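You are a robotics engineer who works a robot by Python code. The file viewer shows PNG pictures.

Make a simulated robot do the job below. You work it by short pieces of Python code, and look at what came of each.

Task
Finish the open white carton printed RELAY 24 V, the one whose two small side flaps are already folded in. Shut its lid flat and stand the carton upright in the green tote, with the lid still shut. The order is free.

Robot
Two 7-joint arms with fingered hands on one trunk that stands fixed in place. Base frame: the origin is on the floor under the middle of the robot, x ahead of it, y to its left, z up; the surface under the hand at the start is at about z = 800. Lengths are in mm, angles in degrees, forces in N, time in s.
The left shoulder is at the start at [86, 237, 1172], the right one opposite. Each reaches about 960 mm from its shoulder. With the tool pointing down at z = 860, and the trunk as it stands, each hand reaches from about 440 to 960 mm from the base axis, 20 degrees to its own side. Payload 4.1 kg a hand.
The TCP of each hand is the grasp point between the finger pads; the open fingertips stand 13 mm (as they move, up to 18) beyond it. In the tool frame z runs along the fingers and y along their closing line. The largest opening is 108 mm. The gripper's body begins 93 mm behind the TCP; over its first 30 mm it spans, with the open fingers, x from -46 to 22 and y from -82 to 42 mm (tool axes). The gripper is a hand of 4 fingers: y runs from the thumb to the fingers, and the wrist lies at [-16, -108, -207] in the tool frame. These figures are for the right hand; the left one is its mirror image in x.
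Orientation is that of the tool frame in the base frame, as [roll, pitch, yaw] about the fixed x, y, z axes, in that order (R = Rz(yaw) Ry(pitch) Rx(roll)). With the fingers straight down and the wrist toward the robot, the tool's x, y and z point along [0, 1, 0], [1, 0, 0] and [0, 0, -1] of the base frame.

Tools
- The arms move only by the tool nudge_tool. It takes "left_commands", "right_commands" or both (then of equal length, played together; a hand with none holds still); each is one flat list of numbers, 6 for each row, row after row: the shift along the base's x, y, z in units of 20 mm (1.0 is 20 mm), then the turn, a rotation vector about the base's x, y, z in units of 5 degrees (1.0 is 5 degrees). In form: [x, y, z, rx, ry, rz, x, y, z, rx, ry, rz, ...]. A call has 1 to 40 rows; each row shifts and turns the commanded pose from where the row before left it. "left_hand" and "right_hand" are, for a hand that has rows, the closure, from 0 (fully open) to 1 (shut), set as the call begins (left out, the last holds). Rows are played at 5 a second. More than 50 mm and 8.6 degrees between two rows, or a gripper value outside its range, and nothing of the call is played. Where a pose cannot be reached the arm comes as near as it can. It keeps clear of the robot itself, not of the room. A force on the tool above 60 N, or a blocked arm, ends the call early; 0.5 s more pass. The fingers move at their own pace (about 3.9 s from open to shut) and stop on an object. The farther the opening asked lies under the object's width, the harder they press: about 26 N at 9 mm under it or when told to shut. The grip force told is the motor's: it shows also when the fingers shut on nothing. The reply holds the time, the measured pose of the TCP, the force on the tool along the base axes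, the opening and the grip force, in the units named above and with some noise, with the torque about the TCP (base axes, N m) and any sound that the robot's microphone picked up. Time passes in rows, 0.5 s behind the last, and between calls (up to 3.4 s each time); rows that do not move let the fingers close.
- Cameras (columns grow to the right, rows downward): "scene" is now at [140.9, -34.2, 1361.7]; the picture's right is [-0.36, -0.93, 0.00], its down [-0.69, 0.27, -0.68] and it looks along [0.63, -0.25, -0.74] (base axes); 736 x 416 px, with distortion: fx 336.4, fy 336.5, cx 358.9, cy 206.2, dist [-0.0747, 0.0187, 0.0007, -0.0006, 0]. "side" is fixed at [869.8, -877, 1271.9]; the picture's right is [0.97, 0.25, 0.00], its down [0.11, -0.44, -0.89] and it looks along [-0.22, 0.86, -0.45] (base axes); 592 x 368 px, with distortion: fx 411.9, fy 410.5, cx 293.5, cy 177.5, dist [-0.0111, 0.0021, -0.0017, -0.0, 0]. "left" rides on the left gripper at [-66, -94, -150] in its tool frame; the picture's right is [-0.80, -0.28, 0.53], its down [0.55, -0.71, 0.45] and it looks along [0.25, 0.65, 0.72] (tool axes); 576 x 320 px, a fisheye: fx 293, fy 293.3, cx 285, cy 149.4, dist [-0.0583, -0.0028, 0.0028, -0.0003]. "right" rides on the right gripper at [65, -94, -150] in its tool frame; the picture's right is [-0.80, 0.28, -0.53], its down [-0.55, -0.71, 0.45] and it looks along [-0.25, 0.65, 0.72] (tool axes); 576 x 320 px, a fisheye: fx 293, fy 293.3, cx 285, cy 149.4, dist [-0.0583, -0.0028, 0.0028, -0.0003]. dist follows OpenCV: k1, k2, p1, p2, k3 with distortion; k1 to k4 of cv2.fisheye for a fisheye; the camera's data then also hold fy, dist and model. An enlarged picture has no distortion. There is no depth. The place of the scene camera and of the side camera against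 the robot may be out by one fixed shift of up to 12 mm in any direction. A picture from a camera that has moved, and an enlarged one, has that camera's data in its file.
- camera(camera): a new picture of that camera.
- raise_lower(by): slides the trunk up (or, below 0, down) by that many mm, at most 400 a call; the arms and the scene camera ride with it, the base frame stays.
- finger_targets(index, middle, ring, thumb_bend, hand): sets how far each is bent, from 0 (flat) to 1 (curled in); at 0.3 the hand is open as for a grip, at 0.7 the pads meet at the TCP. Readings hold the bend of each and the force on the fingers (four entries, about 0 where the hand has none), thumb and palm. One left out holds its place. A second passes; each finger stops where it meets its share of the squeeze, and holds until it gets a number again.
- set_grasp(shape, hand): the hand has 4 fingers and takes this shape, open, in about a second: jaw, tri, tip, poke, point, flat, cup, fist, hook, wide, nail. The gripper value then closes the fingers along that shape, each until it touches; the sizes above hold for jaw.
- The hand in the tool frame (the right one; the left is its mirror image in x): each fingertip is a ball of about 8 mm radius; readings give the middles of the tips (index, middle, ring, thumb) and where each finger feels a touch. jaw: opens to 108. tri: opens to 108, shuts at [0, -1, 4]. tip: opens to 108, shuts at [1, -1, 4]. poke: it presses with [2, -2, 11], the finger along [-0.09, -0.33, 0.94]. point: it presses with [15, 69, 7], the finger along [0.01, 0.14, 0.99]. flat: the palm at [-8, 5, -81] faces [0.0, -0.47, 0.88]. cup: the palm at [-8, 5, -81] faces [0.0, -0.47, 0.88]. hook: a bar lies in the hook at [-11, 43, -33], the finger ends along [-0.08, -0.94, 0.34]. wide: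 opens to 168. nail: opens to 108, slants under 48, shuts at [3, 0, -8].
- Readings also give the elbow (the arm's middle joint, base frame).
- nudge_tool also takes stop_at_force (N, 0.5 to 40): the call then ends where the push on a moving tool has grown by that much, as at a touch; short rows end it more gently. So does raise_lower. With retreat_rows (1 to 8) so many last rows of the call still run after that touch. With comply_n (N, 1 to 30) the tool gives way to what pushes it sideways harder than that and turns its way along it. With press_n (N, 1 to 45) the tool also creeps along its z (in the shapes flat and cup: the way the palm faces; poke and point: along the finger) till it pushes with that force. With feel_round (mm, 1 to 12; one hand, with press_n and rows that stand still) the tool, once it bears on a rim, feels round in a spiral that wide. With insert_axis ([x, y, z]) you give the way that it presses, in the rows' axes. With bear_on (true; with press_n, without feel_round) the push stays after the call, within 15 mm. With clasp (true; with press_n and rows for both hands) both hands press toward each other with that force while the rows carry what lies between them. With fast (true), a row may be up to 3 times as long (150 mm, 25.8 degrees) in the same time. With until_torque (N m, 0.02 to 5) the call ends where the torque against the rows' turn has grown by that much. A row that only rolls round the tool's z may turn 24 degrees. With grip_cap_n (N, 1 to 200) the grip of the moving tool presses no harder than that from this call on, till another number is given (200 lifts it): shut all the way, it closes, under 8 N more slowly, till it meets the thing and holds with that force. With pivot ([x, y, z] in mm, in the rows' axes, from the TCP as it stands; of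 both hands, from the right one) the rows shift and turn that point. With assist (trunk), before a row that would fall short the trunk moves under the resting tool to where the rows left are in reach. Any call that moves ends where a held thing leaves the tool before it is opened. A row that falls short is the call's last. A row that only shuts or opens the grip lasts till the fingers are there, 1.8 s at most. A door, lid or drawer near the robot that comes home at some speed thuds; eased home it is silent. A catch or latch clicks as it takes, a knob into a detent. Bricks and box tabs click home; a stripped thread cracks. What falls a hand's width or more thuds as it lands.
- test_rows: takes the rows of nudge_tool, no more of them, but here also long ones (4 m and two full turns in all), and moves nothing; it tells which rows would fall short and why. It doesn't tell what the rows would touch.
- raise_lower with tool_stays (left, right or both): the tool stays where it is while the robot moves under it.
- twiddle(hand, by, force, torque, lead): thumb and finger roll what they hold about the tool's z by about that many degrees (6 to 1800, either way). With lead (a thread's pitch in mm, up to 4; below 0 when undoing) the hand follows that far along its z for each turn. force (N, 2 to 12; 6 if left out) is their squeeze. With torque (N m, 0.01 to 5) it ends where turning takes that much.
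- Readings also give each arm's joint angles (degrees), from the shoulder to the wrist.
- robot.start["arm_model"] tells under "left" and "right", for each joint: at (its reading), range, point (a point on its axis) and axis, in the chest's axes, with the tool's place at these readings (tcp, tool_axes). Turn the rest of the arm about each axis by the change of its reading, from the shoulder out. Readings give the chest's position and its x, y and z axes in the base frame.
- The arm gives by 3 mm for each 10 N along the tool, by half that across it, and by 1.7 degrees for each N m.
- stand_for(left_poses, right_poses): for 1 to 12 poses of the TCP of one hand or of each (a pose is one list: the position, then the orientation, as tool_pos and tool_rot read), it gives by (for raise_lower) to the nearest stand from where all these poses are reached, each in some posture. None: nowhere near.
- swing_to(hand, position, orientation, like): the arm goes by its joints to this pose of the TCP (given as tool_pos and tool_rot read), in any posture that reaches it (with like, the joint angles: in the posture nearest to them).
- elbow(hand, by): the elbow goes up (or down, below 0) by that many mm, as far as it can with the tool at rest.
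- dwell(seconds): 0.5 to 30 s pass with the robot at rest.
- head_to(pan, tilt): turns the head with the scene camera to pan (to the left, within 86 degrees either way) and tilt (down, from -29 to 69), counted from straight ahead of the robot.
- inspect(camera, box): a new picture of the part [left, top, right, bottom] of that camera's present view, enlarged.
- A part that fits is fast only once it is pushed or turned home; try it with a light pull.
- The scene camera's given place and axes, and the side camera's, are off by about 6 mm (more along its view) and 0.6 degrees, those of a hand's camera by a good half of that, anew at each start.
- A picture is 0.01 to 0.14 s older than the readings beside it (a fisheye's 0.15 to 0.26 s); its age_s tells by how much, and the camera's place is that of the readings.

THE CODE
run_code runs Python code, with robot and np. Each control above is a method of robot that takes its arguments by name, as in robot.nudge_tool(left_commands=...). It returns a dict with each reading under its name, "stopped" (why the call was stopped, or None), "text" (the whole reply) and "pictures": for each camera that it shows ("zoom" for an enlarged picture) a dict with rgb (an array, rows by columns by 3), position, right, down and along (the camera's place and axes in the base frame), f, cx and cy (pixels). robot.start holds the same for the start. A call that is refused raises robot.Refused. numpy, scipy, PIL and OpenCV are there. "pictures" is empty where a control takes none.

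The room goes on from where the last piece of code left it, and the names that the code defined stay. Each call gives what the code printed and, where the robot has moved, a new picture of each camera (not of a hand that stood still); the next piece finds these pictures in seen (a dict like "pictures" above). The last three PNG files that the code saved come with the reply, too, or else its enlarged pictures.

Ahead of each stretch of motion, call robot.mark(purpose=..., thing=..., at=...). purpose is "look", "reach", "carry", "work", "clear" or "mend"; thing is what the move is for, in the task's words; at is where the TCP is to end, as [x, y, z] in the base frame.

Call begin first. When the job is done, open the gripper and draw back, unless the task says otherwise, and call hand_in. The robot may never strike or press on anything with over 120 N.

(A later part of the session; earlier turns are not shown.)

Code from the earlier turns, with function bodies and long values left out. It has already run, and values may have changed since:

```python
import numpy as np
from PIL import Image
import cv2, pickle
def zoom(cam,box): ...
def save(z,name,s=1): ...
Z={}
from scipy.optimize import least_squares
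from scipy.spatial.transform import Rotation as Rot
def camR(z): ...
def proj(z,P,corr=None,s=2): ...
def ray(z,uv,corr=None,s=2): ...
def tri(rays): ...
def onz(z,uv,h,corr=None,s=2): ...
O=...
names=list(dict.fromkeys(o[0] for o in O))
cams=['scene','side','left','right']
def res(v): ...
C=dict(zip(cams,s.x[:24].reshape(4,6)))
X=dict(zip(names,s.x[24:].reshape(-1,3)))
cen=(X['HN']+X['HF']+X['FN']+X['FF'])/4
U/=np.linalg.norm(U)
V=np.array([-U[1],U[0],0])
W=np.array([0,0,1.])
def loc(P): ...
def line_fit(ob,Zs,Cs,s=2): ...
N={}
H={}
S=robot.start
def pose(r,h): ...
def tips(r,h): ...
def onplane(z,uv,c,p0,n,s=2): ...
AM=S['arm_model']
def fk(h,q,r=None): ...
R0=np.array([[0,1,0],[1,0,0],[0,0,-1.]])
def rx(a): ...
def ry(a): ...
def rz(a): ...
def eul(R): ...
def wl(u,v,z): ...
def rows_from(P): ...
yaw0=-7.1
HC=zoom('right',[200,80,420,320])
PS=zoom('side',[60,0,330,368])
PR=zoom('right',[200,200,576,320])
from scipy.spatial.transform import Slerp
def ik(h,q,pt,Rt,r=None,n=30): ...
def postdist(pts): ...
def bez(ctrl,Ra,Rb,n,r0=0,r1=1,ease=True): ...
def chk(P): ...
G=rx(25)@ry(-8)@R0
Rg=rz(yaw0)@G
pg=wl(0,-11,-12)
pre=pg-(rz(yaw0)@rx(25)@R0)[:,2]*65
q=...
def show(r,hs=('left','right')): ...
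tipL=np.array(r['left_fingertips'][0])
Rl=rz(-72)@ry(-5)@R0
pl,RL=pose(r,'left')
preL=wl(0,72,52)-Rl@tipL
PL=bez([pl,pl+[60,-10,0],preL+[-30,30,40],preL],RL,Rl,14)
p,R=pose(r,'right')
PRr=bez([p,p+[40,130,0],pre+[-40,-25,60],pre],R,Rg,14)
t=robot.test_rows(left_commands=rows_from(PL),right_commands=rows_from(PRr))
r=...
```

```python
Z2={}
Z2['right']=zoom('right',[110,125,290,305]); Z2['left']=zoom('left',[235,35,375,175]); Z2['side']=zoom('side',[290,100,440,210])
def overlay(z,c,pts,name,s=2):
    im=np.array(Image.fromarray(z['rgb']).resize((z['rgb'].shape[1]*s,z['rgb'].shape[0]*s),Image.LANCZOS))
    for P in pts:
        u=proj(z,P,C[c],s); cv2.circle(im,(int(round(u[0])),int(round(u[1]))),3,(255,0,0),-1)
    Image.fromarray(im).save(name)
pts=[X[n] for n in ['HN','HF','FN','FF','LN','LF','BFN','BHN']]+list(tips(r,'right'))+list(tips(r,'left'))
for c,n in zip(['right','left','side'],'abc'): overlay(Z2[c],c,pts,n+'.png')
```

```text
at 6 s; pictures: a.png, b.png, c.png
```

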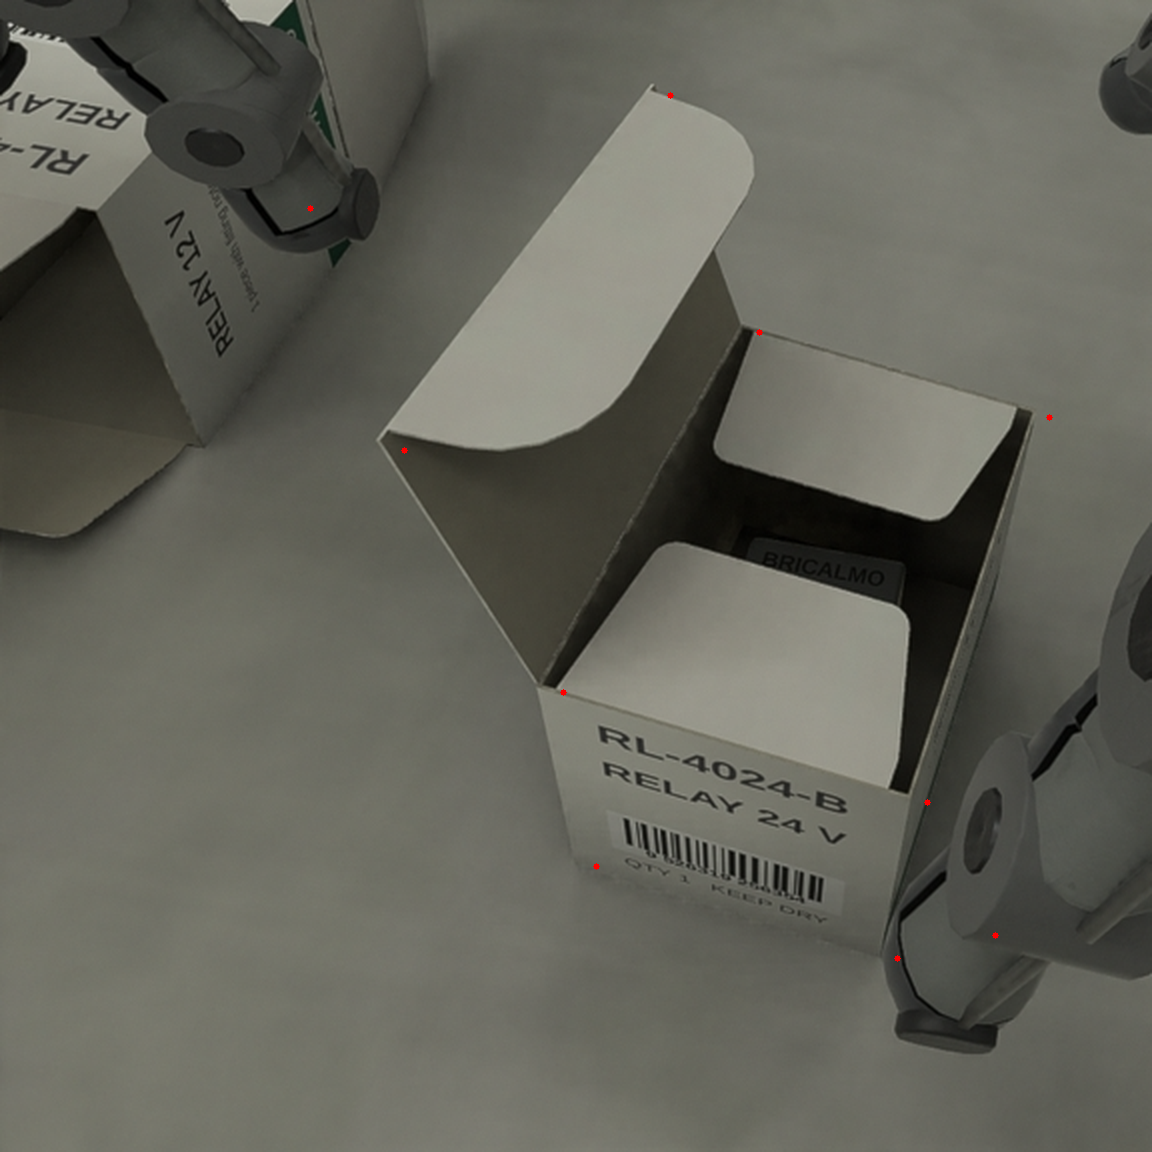

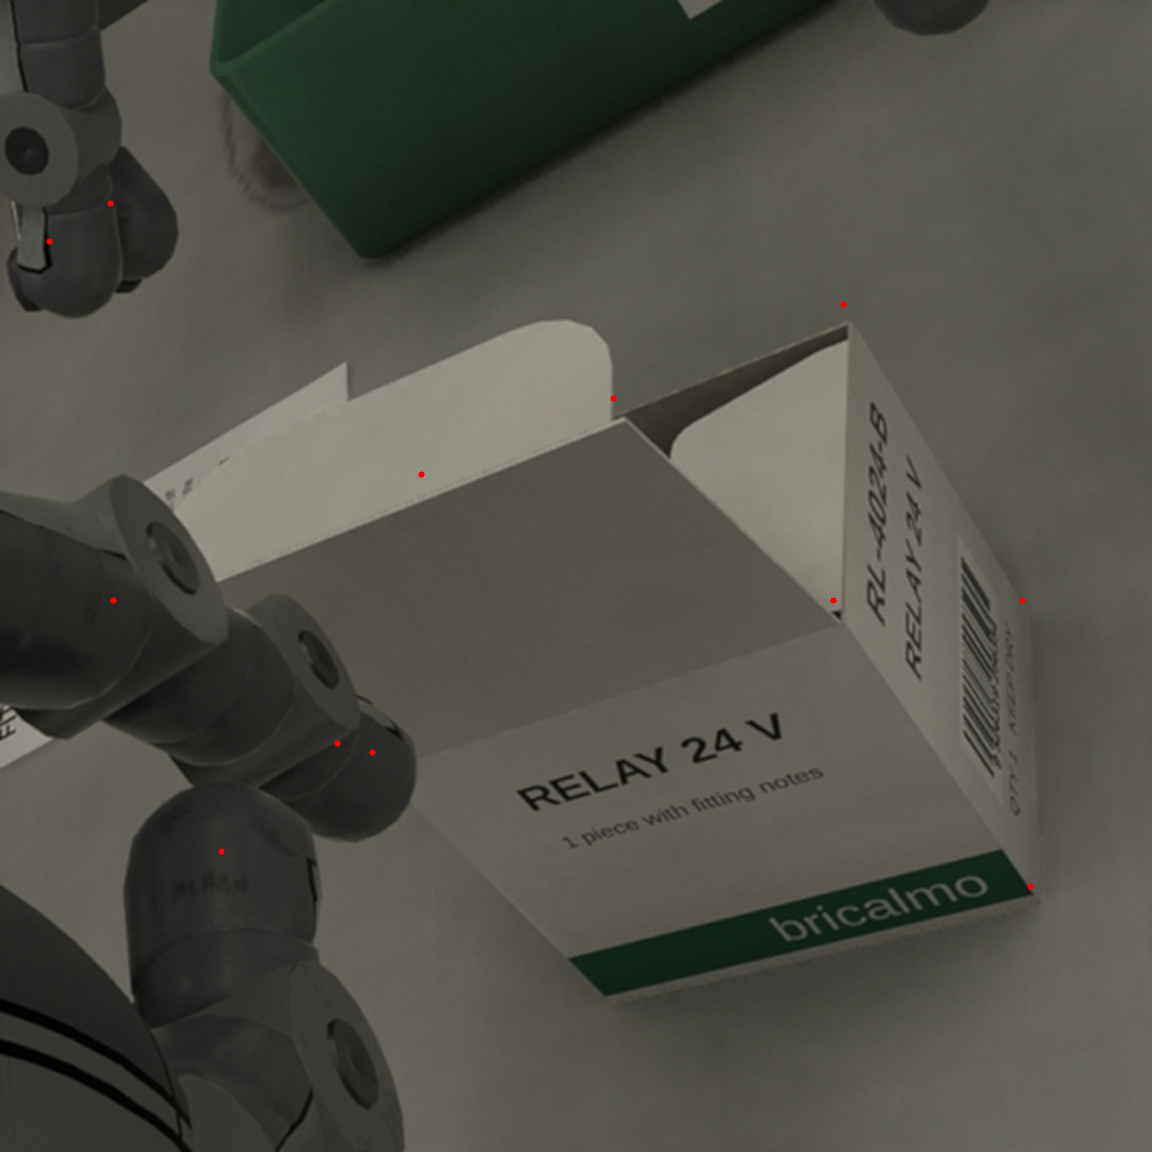

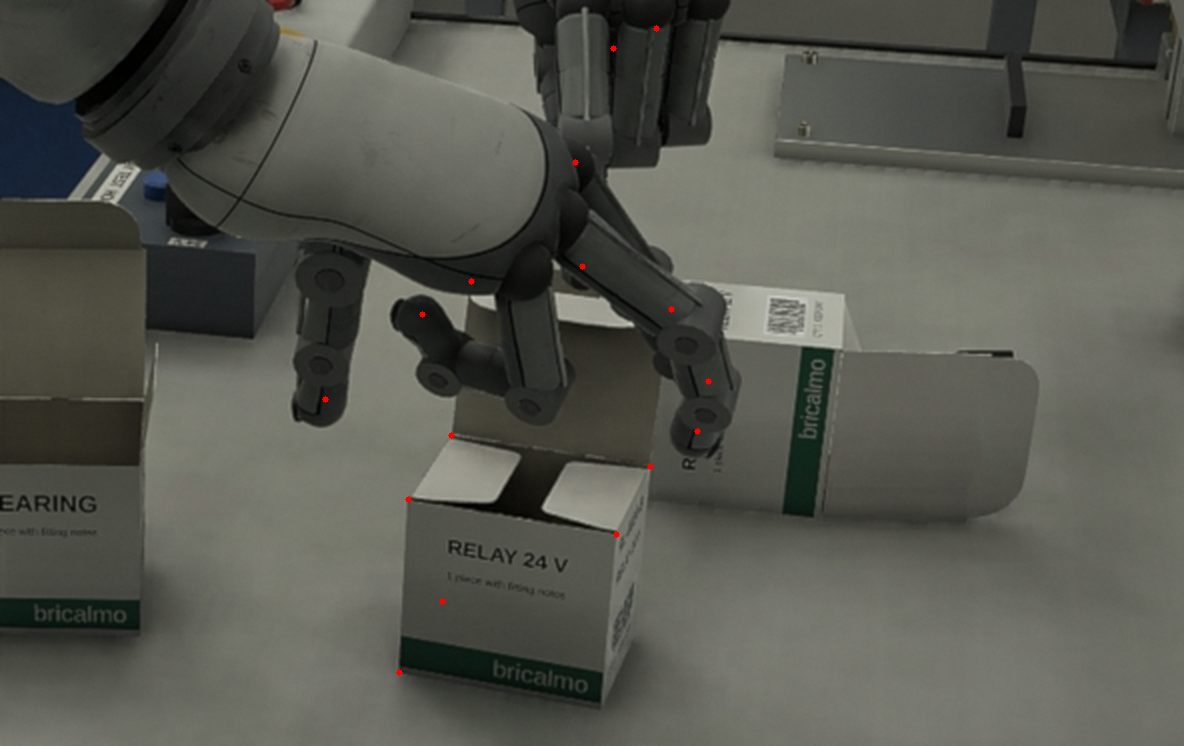

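```python
for n,uv in dict(HN=(537,686),HF=(742,326),FN=(908,794),FF=(1032,411),LN=(378,439),LF=(652,85),BFN=(880,954),BHN=(578,863)).items(): O.append((n,'right',Z2['right'],uv))
for n,uv in dict(HN=(841,620),FN=(850,322),LN=(624,419),BFN=(1029,614),BHN=(1039,901)).items(): O.append((n,'left',Z2['left'],uv))
r2=r
K=[('scene',H['scene'],P,uv) for P,uv in zip(tips(S,'right'),[(522,584),(573,577),(627,555),(768,780)])]+[('scene',H['sceneL'],P,uv) for P,uv in zip(tips(S,'left'),[(918,455),(848,470),(770,472),(790,760)])]
K+=[('right',Z2['right'],tips(r2,'left')[0],(300,195)),('right',Z2['right'],tips(r2,'right')[3],(962,955)),('right',Z2['right'],tips(r2,'right')[0],(1143,91)),('left',Z2['left'],tips(r2,'right')[0],(72,268)),('left',Z2['left'],tips(r2,'right')[1],(132,232)),('left',Z2['left'],tips(r2,'left')[0],(350,773)),('side',Z2['side'],tips(r2,'right')[3],(323,402)),('side',Z2['side'],tips(r2,'right')[1],(696,433))]
hp=[id(Z['left']),id(Z['right']),id(Z2['left']),id(Z2['right'])]
def res(v):
    Cc=dict(zip(cams,v[:24].reshape(4,6))); D=dict(zip(hp,v[24:48].reshape(4,6))); Xx=dict(zip(names,v[48:].reshape(-1,3)))
    rr=[(proj(z,Xx[n],Cc[c]+D.get(id(z),0))-uv)/1.5 for n,c,z,uv in O]
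    rr+=[(proj(z,P,Cc[c]+D.get(id(z),0))-uv)/(0.8*2*z['f']/((P-z['position'])@z['along'])) for c,z,P,uv in K]
    for c in cams:
        sp,sr=(7,0.4) if c in('scene','side') else (2.5,0.25)
        rr+=[Cc[c][:3]/sp,Cc[c][3:]/sr]
    for d in D.values(): rr+=[d[:3]/0.4,d[3:]/0.08]
    return np.concatenate(rr)
s=least_squares(res,np.concatenate([C[c] for c in cams]+[np.zeros(24)]+[X[n] for n in names]))
C=dict(zip(cams,s.x[:24].reshape(4,6))); X=dict(zip(names,s.x[48:].reshape(-1,3))); print(s.cost)
for c in cams: print(c,C[c])
for n in names: print(n,X[n])
cen=(X['HN']+X['HF']+X['FN']+X['FF'])/4
U=(X['HF']-X['HN']+X['FF']-X['FN']);U[2]=0;U/=np.linalg.norm(U);V=np.array([-U[1],U[0],0]); yaw0=np.degrees(np.arctan2(U[1],U[0]));print(cen,yaw0)
p,R=pose(r2,'right'); pg=wl(0,-11,-12); JT={}
for n,uv,x,xc in [('ringPIP',(530,407),-40,-31),('ringDIP',(438,381),-36,-28),('midPIP',(686,345),-20,-11),('midDIP',(705,415),-18,-10)]:
    j=(onplane(Z2['side'],uv,C['side'],p+R[:,0]*x,R[:,0])-p)@R; j[0]=xc; JT[n]=j; print(n,j,loc(pg+Rg@j))
for n,j in dict(idx=[10,42.5,8],mid=[-10,42.5,8],th=[-4,-42.5,6],thIP=[-3,-40,-16],thMCP=[0,-37,-54],idxPIPopen=[11,44.7,-40.7],idxPIP=[11,36,-40],idxDIP=[10,39,-12]).items(): print(n,loc(pg+Rg@np.array(j)))
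```

```text
46.640187601408634
scene [-8.23 -0.8  -1.81  0.23  0.04  0.07]
side [ 1.51  0.61 -2.2   0.47 -0.16  0.14]
left [-1.06  0.58 -4.27  0.07 -0.11  0.23]
right [ 2.94 -0.35  2.34  0.29  0.03 -0.2 ]
HN [769.06   1.19 867.84]
HF [837.83  -7.28 867.72]
FN [762.44 -52.6  867.7 ]
FF [831.16 -61.07 867.49]
LN [771.21  15.5  919.72]
LF [839.53   7.06 919.6 ]
BFN [762.23 -52.8  802.31]
BHN [768.95   1.31 802.34]
P1 [1002.13 -130.96  800.45]
P2 [ 896.07 -137.27  801.37]
T0 [ 758.32 -333.31  870.98]
T1 [ 758.99 -403.33  870.9 ]
T2 [ 704.78 -403.38  870.78]
T3 [ 703.96 -334.08  870.54]
T4 [ 840.63 -330.1   871.27]
T5 [ 846.17 -399.59  870.89]
T6 [ 791.9  -403.47  870.69]
T7 [ 785.98 -334.42  870.51]
[800.12 -29.94 867.69] -7.022108375655252
ringPIP [-31.    24.94 -38.14] [ 19.33 -56.55  12.28]
ringDIP [-28.    -3.57 -43.12] [ -9.6  -54.2   14.42]
midPIP [-11.    68.2  -46.19] [ 61.06 -44.4   33.41]
midDIP [-10.    68.88 -14.3 ] [ 66.19 -30.19   5.29]
idx [43.21 -1.15 -9.59]
mid [ 43.19 -19.27 -18.05]
th [-41.25  -9.56 -24.44]
thIP [-41.85 -18.01  -3.95]
thMCP [-44.18 -31.36  31.8 ]
idxPIPopen [ 38.59 -20.75  34.81]
idxPIP [ 30.07 -19.93  33.09]
idxDIP [36.95 -9.3   7.92]
at 6 s; pictures: none, as the robot has not moved
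```

```python
pg=wl(-0.5,-9.5,-13.5)
robot.mark(purpose='reach',thing='carton RELAY 24 V',at=[float(x) for x in pg])
P=bez([pre,pg],Rg,Rg,7); chk(P)
r=robot.nudge_tool(right_commands=rows_from(P),grip_cap_n=5); show(r,('right',))
print(loc(pose(r,'right')[0]),[loc(t) for t in tips(r,'right')])
if r['stopped'] is None and np.linalg.norm(pose(r,'right')[0]-pg)<4:
    r=robot.finger_targets(index=0.18,middle=0.48,thumb_bend=0.48,hand='right'); show(r,('right',))
    print([loc(t) for t in tips(r,'right')])
```

```text
rows 7 max step 13.426047467788326 0.0
t 8.2 stopped None
  time_s: 8.2
  right_tool_pos: [795.0, -38.9, 856.2]
  right_tool_rot: [171.8, -24.9, 82.8]
  right_ft_force: [-0.9, -1.0, -0.1]
  right_ft_torque: [0.01, 0.01, 0.0]
  right_finger_gap: 105.4
  right_finger_force: 0.1
  right_shape: tri
  right_bend: [0.3, 0.3, 0.95, 0.31]
  right_finger forces: [0.0, 0.0, 0.0, 0.0, 0.0, 0.0]
  right_fingertips: [[10.7, 60.5, 3.9], [-9.8, 61.5, 4.1], [-26.9, -8.0, -60.3], [-6.5, -60.7, 1.9]]
  right_joint angles: [48.1, 23.2, -45.4, 84.6, 18.1, -61.1, 76.2]
  right_elbow: [386.1, -324.8, 946.0]
  right joints allow a turn about the tool's z of: [100.0, -50.0]
  chest position: [6.4, 0.1, 1165.7]
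[ -3.99  -9.52 -11.49] [array([56.47, -2.01, -2.66]), array([ 57.43, -20.58, -11.34]), array([-20.66, -58.52,  30.29]), array([-63.8 , -10.79, -23.78])]
at 8 s; pictures: scene, right, side
```

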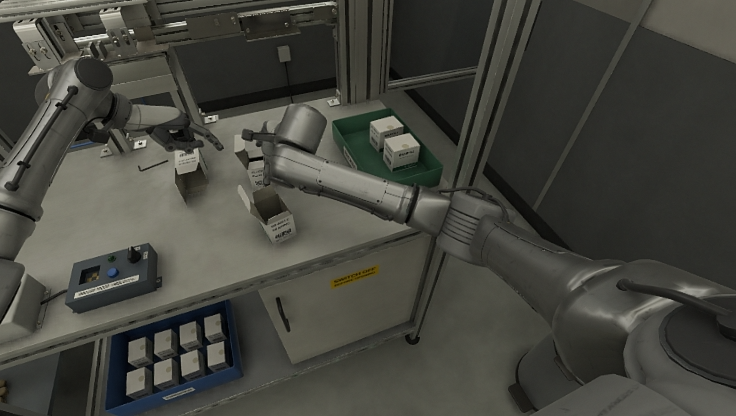

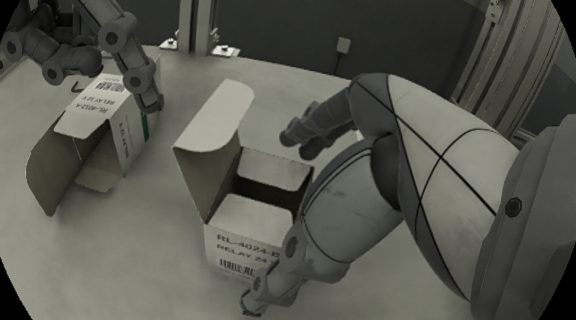

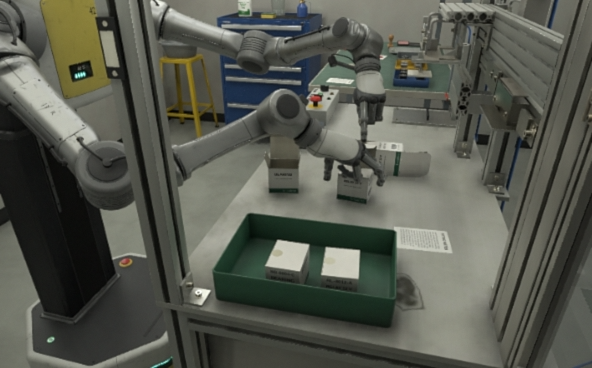

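```python
Z3={}
Z3['right']=zoom('right',[150,70,370,290]); Z3['left']=zoom('left',[235,25,385,175]); Z3['side']=zoom('side',[300,135,420,210])
pts=[X[n] for n in ['HN','HF','FN','FF','LN','LF','BFN','BHN']]+list(tips(r,'right'))+list(tips(r,'left'))
for c,n in zip(['right','left','side'],'abc'): overlay(Z3[c],c,pts,n+'.png')
```

```text
at 8 s; pictures: a.png, b.png, c.png
```

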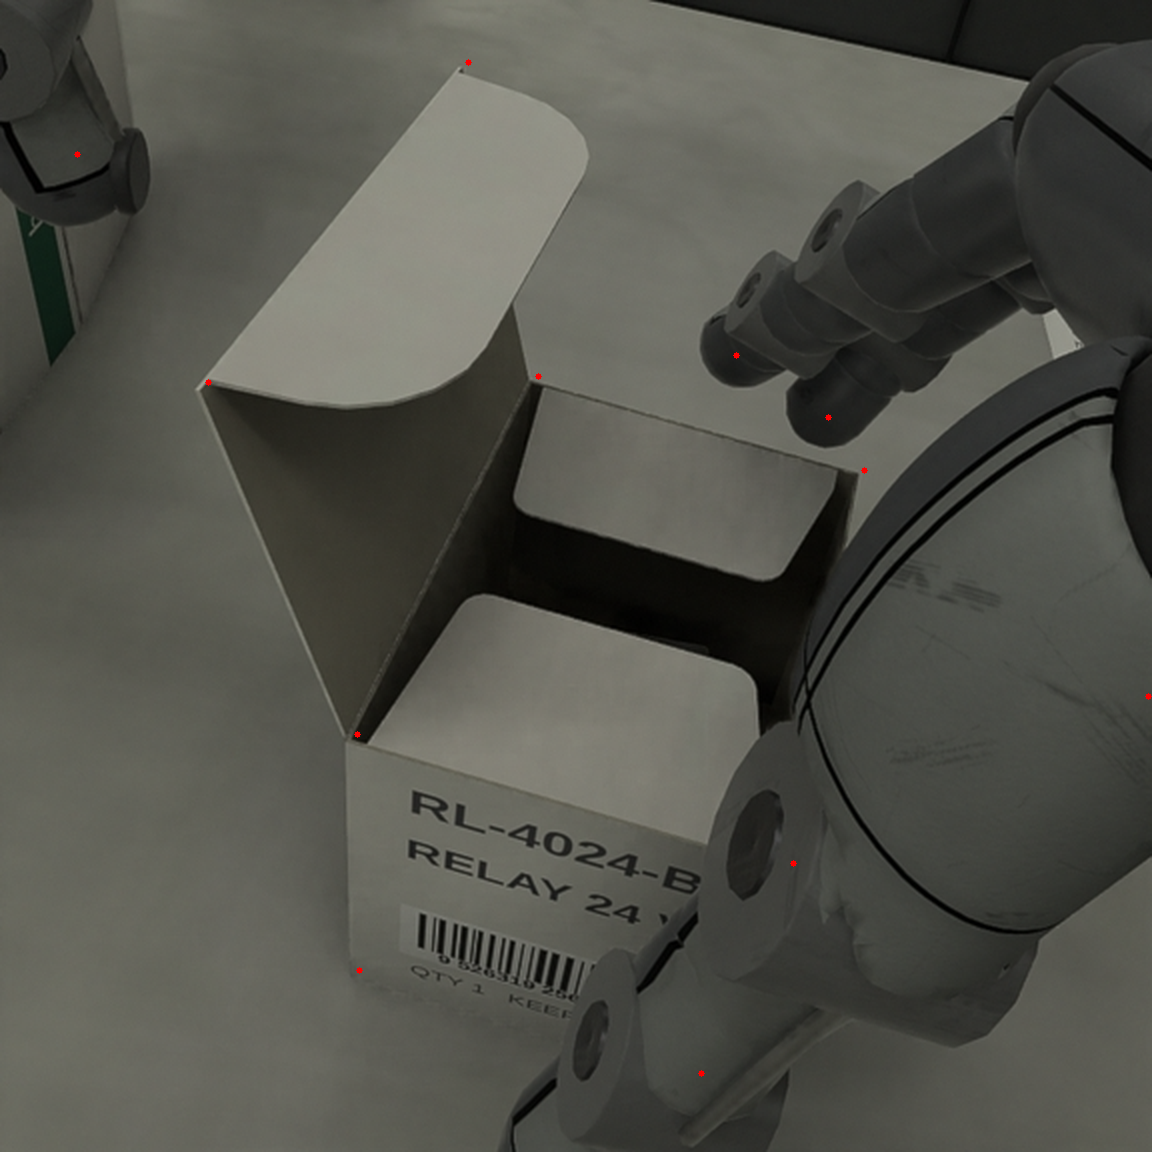

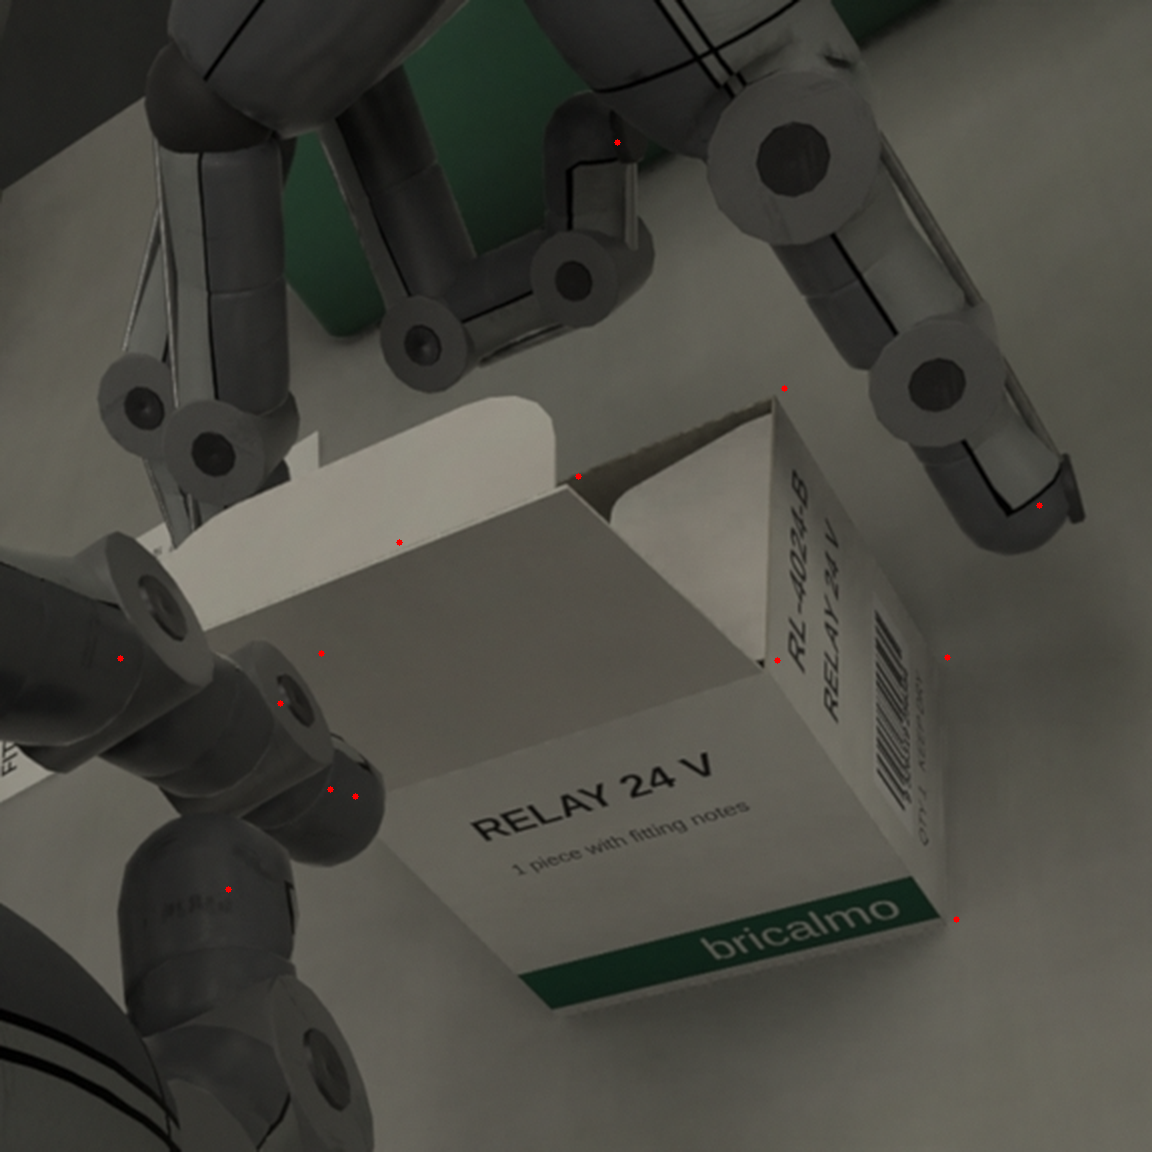

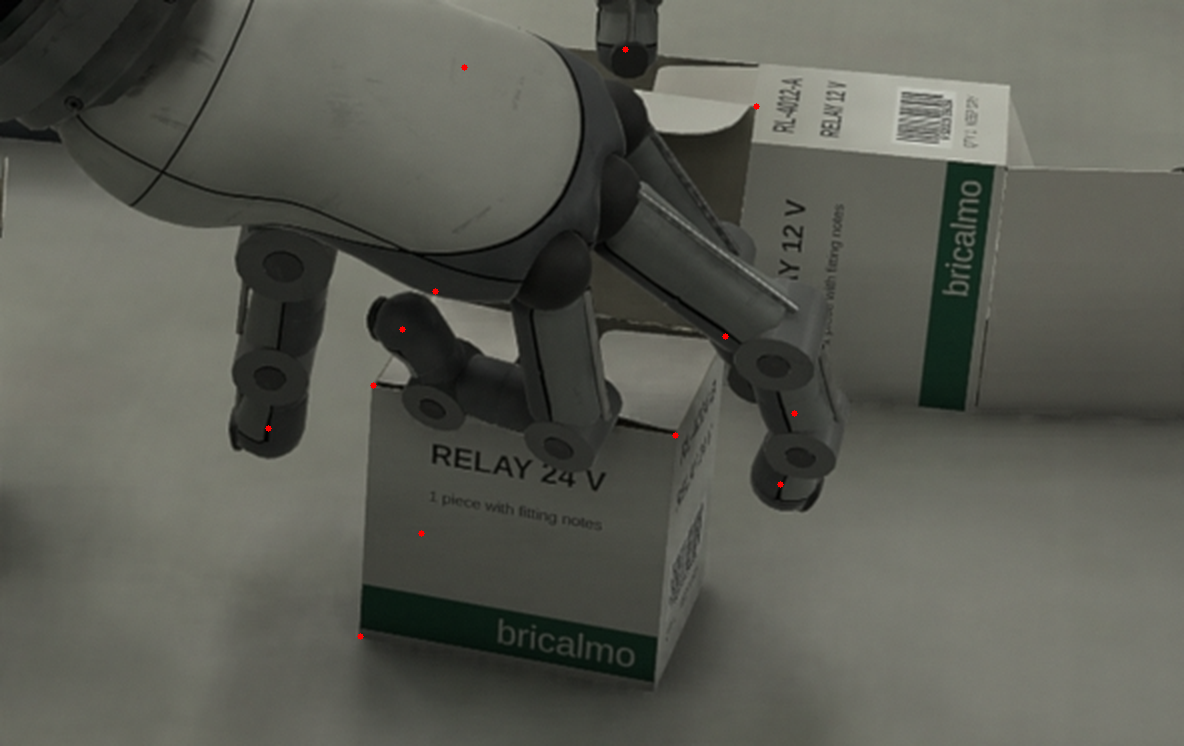

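```python
d=U*3+V*2.5-W*2
cmdR=pg+d
robot.mark(purpose='reach',thing='carton RELAY 24 V',at=[float(x) for x in pose(r,'right')[0]+d])
r=robot.nudge_tool(right_commands=rows_from([(pg,Rg),(cmdR,Rg)]),grip_cap_n=5)
print(loc(pose(r,'right')[0]),[loc(t) for t in tips(r,'right')])
r=robot.finger_targets(index=0.18,middle=0.48,thumb_bend=0.48,hand='right'); show(r,('right',))
print([loc(t) for t in tips(r,'right')])
def look3(extra=[]):
    global Z3
    Z3={}
    Z3['right']=zoom('right',[150,70,370,290]); Z3['left']=zoom('left',[225,25,405,205]); Z3['side']=zoom('side',[300,135,420,210])
    pts=[X[n] for n in ['HN','HF','FN','FF','BFN','BHN']]+list(extra)
    for c,n in zip(['right','left','side'],'abc'): overlay(Z3[c],c,pts,n+'.png')
look3()
```

```text
[  0.73  -6.12 -11.89] [array([61.18,  1.5 , -3.06]), array([ 62.17, -17.07, -11.74]), array([-15.86, -55.14,  29.89]), array([-59.08,  -7.5 , -24.18])]
t 10.0 stopped None
  time_s: 10.0
  right_tool_pos: [799.6, -37.4, 854.5]
  right_tool_rot: [171.8, -24.9, 82.8]
  right_ft_force: [0.1, 1.1, 0.8]
  right_mean force: [0.04, 0.09, 0.13]
  right_ft_torque: [-0.01, 0.0, -0.01]
  right_finger_gap: 106.4
  right_finger_force: 0.0
  right_shape: fingers
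  right_bend: [0.25, 0.4, 0.95, 0.4]
  right_finger forces: [0.0, 0.0, 0.0, 0.0, 0.1, 0.1]
  right_fingertips: [[9.2, 71.3, -2.1], [-9.8, 48.1, 4.9], [-26.9, -8.0, -60.3], [-6.7, -48.8, 3.5]]
  right_joint angles: [48.5, 22.7, -45.5, 83.3, 18.1, -60.4, 76.0]
  right_elbow: [385.4, -320.3, 949.6]
  chest position: [6.4, 0.2, 1165.7]
[array([70.67, -4.5 ,  1.8 ]), array([ 48.67, -17.35, -15.49]), array([-16.28, -56.47,  28.59]), array([-47.41,  -9.01, -25.46])]
at 10 s; pictures: scene, right, side, a.png, b.png, c.png
```

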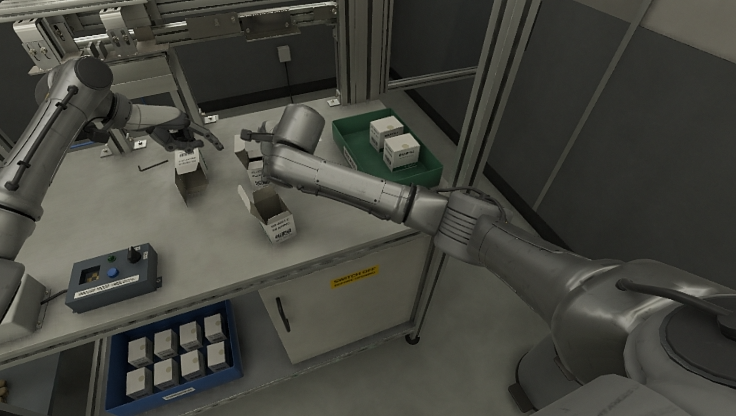

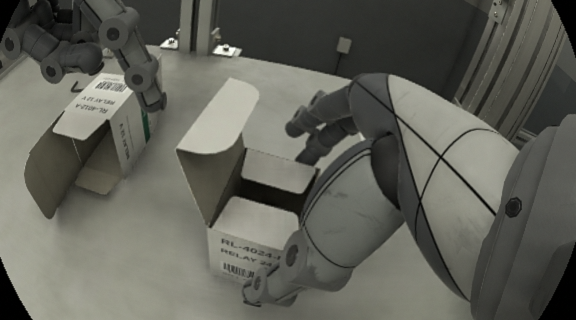

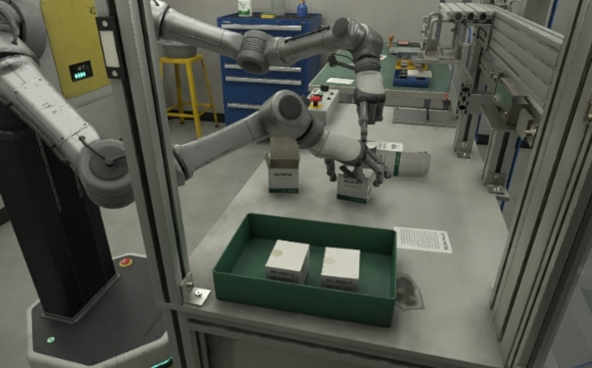

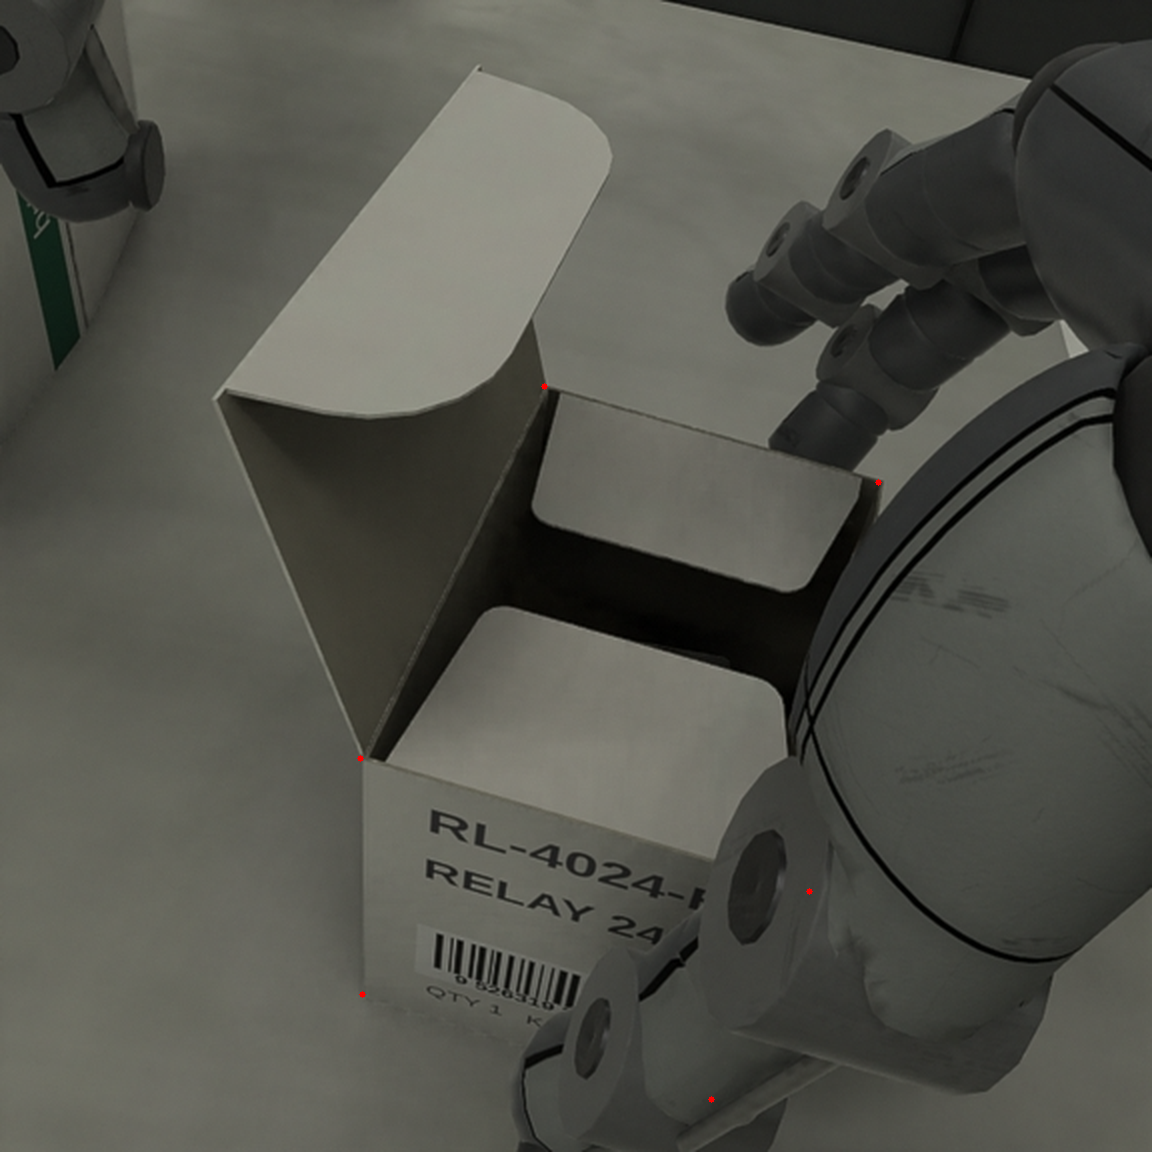

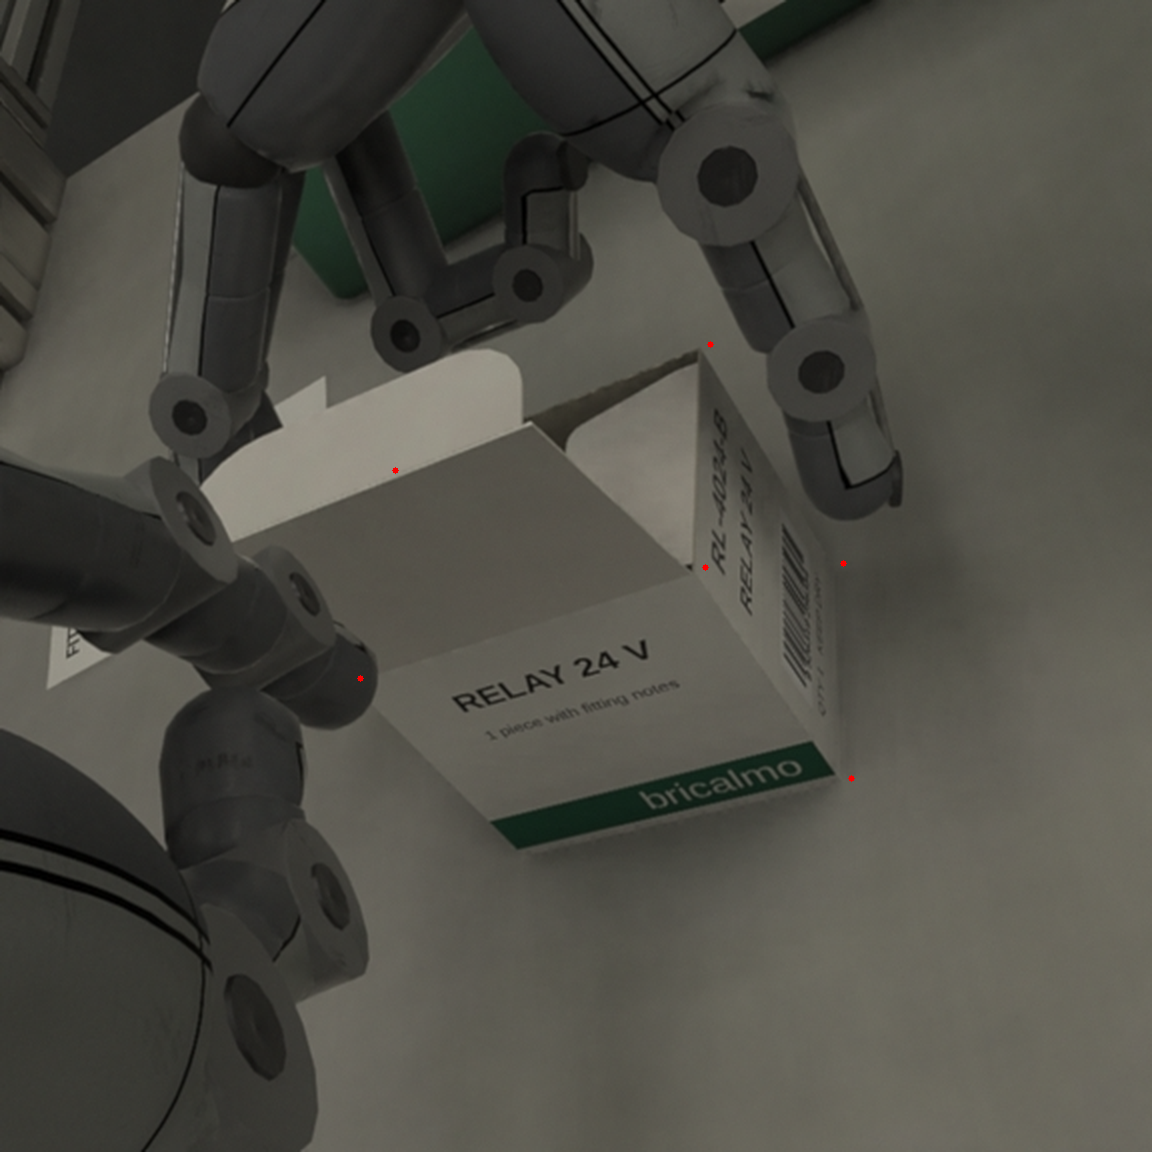

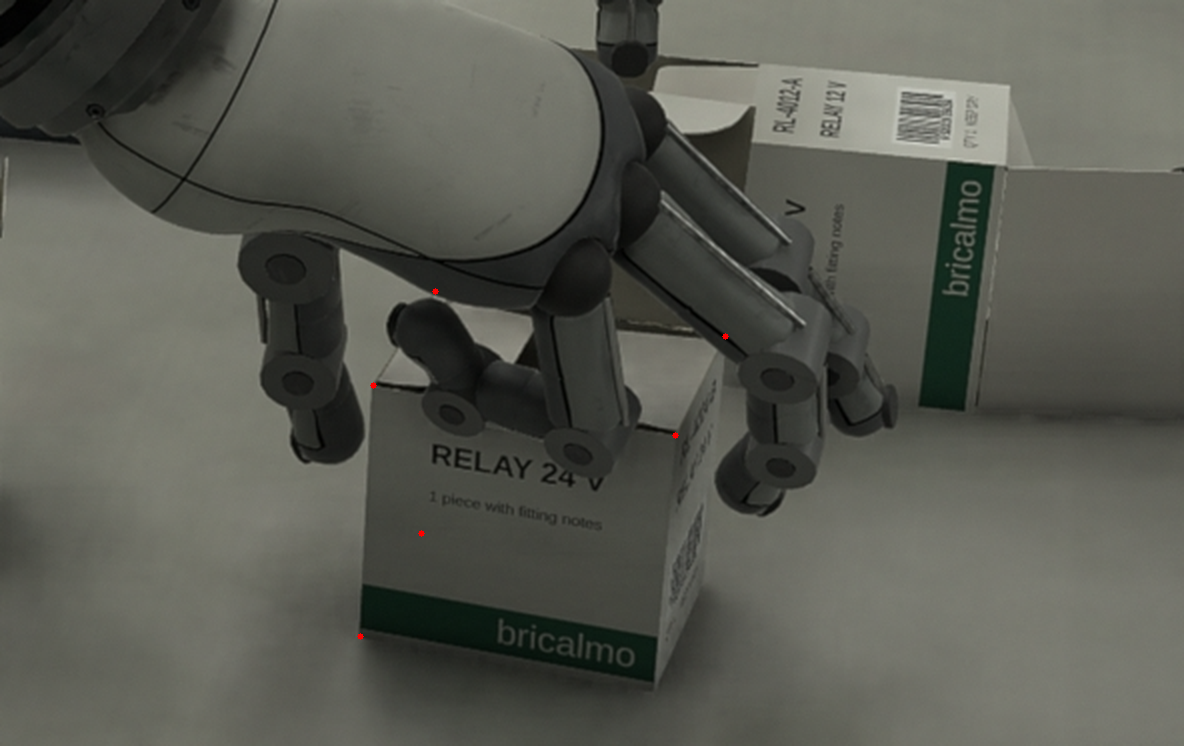

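```python
def lidpt(th,rho,off=8.5,u=0):
    t=np.radians(th); return wl(u,27-rho*np.cos(t)+off*np.sin(t),rho*np.sin(t)+off*np.cos(t))
tl=tips(r,'left')[0]; print(loc(tl))
tipL=np.array(r['left_fingertips'][0])
goal=lidpt(106,44,13)
robot.mark(purpose='reach',thing='lid of the carton',at=[float(x) for x in goal-Rl@tipL])
P=bez([tl,goal+V*8,goal],Rl,Rl,5); chk(P)
r=robot.nudge_tool(left_commands=rows_from(P)); show(r)
print([loc(t) for t in tips(r,'right')],loc(tips(r,'left')[0]))
look3()
```

```text
[-2.97 74.49 48.43]
rows 5 max step 7.1328525434087915 0.0
t 11.5 stopped None
  time_s: 11.5
  left_tool_pos: [798.8, 92.0, 899.3]
  left_tool_rot: [174.7, 0.3, 18.1]
  left_ft_force: [-0.1, 0.0, 0.2]
  left_ft_torque: [0.01, -0.02, 0.02]
  left_finger_gap: 0.0
  left_finger_force: 0.1
  left_shape: point
  left_bend: [0.28, 0.99, 1.0, 0.98]
  left_finger forces: [0.1, 0.0, 0.0, 0.0, 0.0, 0.0]
  left_fingertips: [[-15.2, 67.6, -0.5], [10.6, -8.2, -61.1], [26.5, -10.0, -67.9], [-11.6, 33.8, -29.1]]
  left_joint angles: [63.7, 25.2, -31.0, 60.6, 78.5, -74.7, -40.8]
  left_elbow: [443.9, 312.9, 1051.3]
  right_tool_pos: [799.5, -37.4, 854.6]
  right_tool_rot: [171.8, -24.9, 82.8]
  right_ft_force: [-0.4, 0.5, -0.5]
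  right_ft_torque: [0.0, 0.0, -0.01]
  right_finger_gap: 104.9
  right_finger_force: 1.7
  right_shape: fingers
  right_bend: [0.19, 0.44, 0.95, 0.42]
  right_finger forces: [0.0, 1.5, 0.1, 0.0, 1.5, 0.1]
  right_fingertips: [[9.9, 77.5, -3.0], [-9.6, 43.6, 4.7], [-26.9, -8.0, -60.3], [-3.8, -42.6, 3.2]]
  right_touch: [-, [-9.7, 35.7, 3.6], -, [-4.2, -34.6, 4.9]]
  right_joint angles: [48.5, 22.7, -45.5, 83.3, 18.1, -60.4, 76.0]
  right_elbow: [385.4, -320.3, 949.6]
  left joints allow a turn about the tool's z of: [20.0, -160.0]
  chest position: [6.4, 0.1, 1165.7]
[array([76.58, -4.64,  3.8 ]), array([ 44.09, -16.98, -15.71]), array([-16.38, -56.48,  28.69]), array([-41.41,  -6.91, -23.07])] [-1.39 53.52 38.43]
at 11 s; pictures: scene, left, side, a.png, b.png, c.png
```

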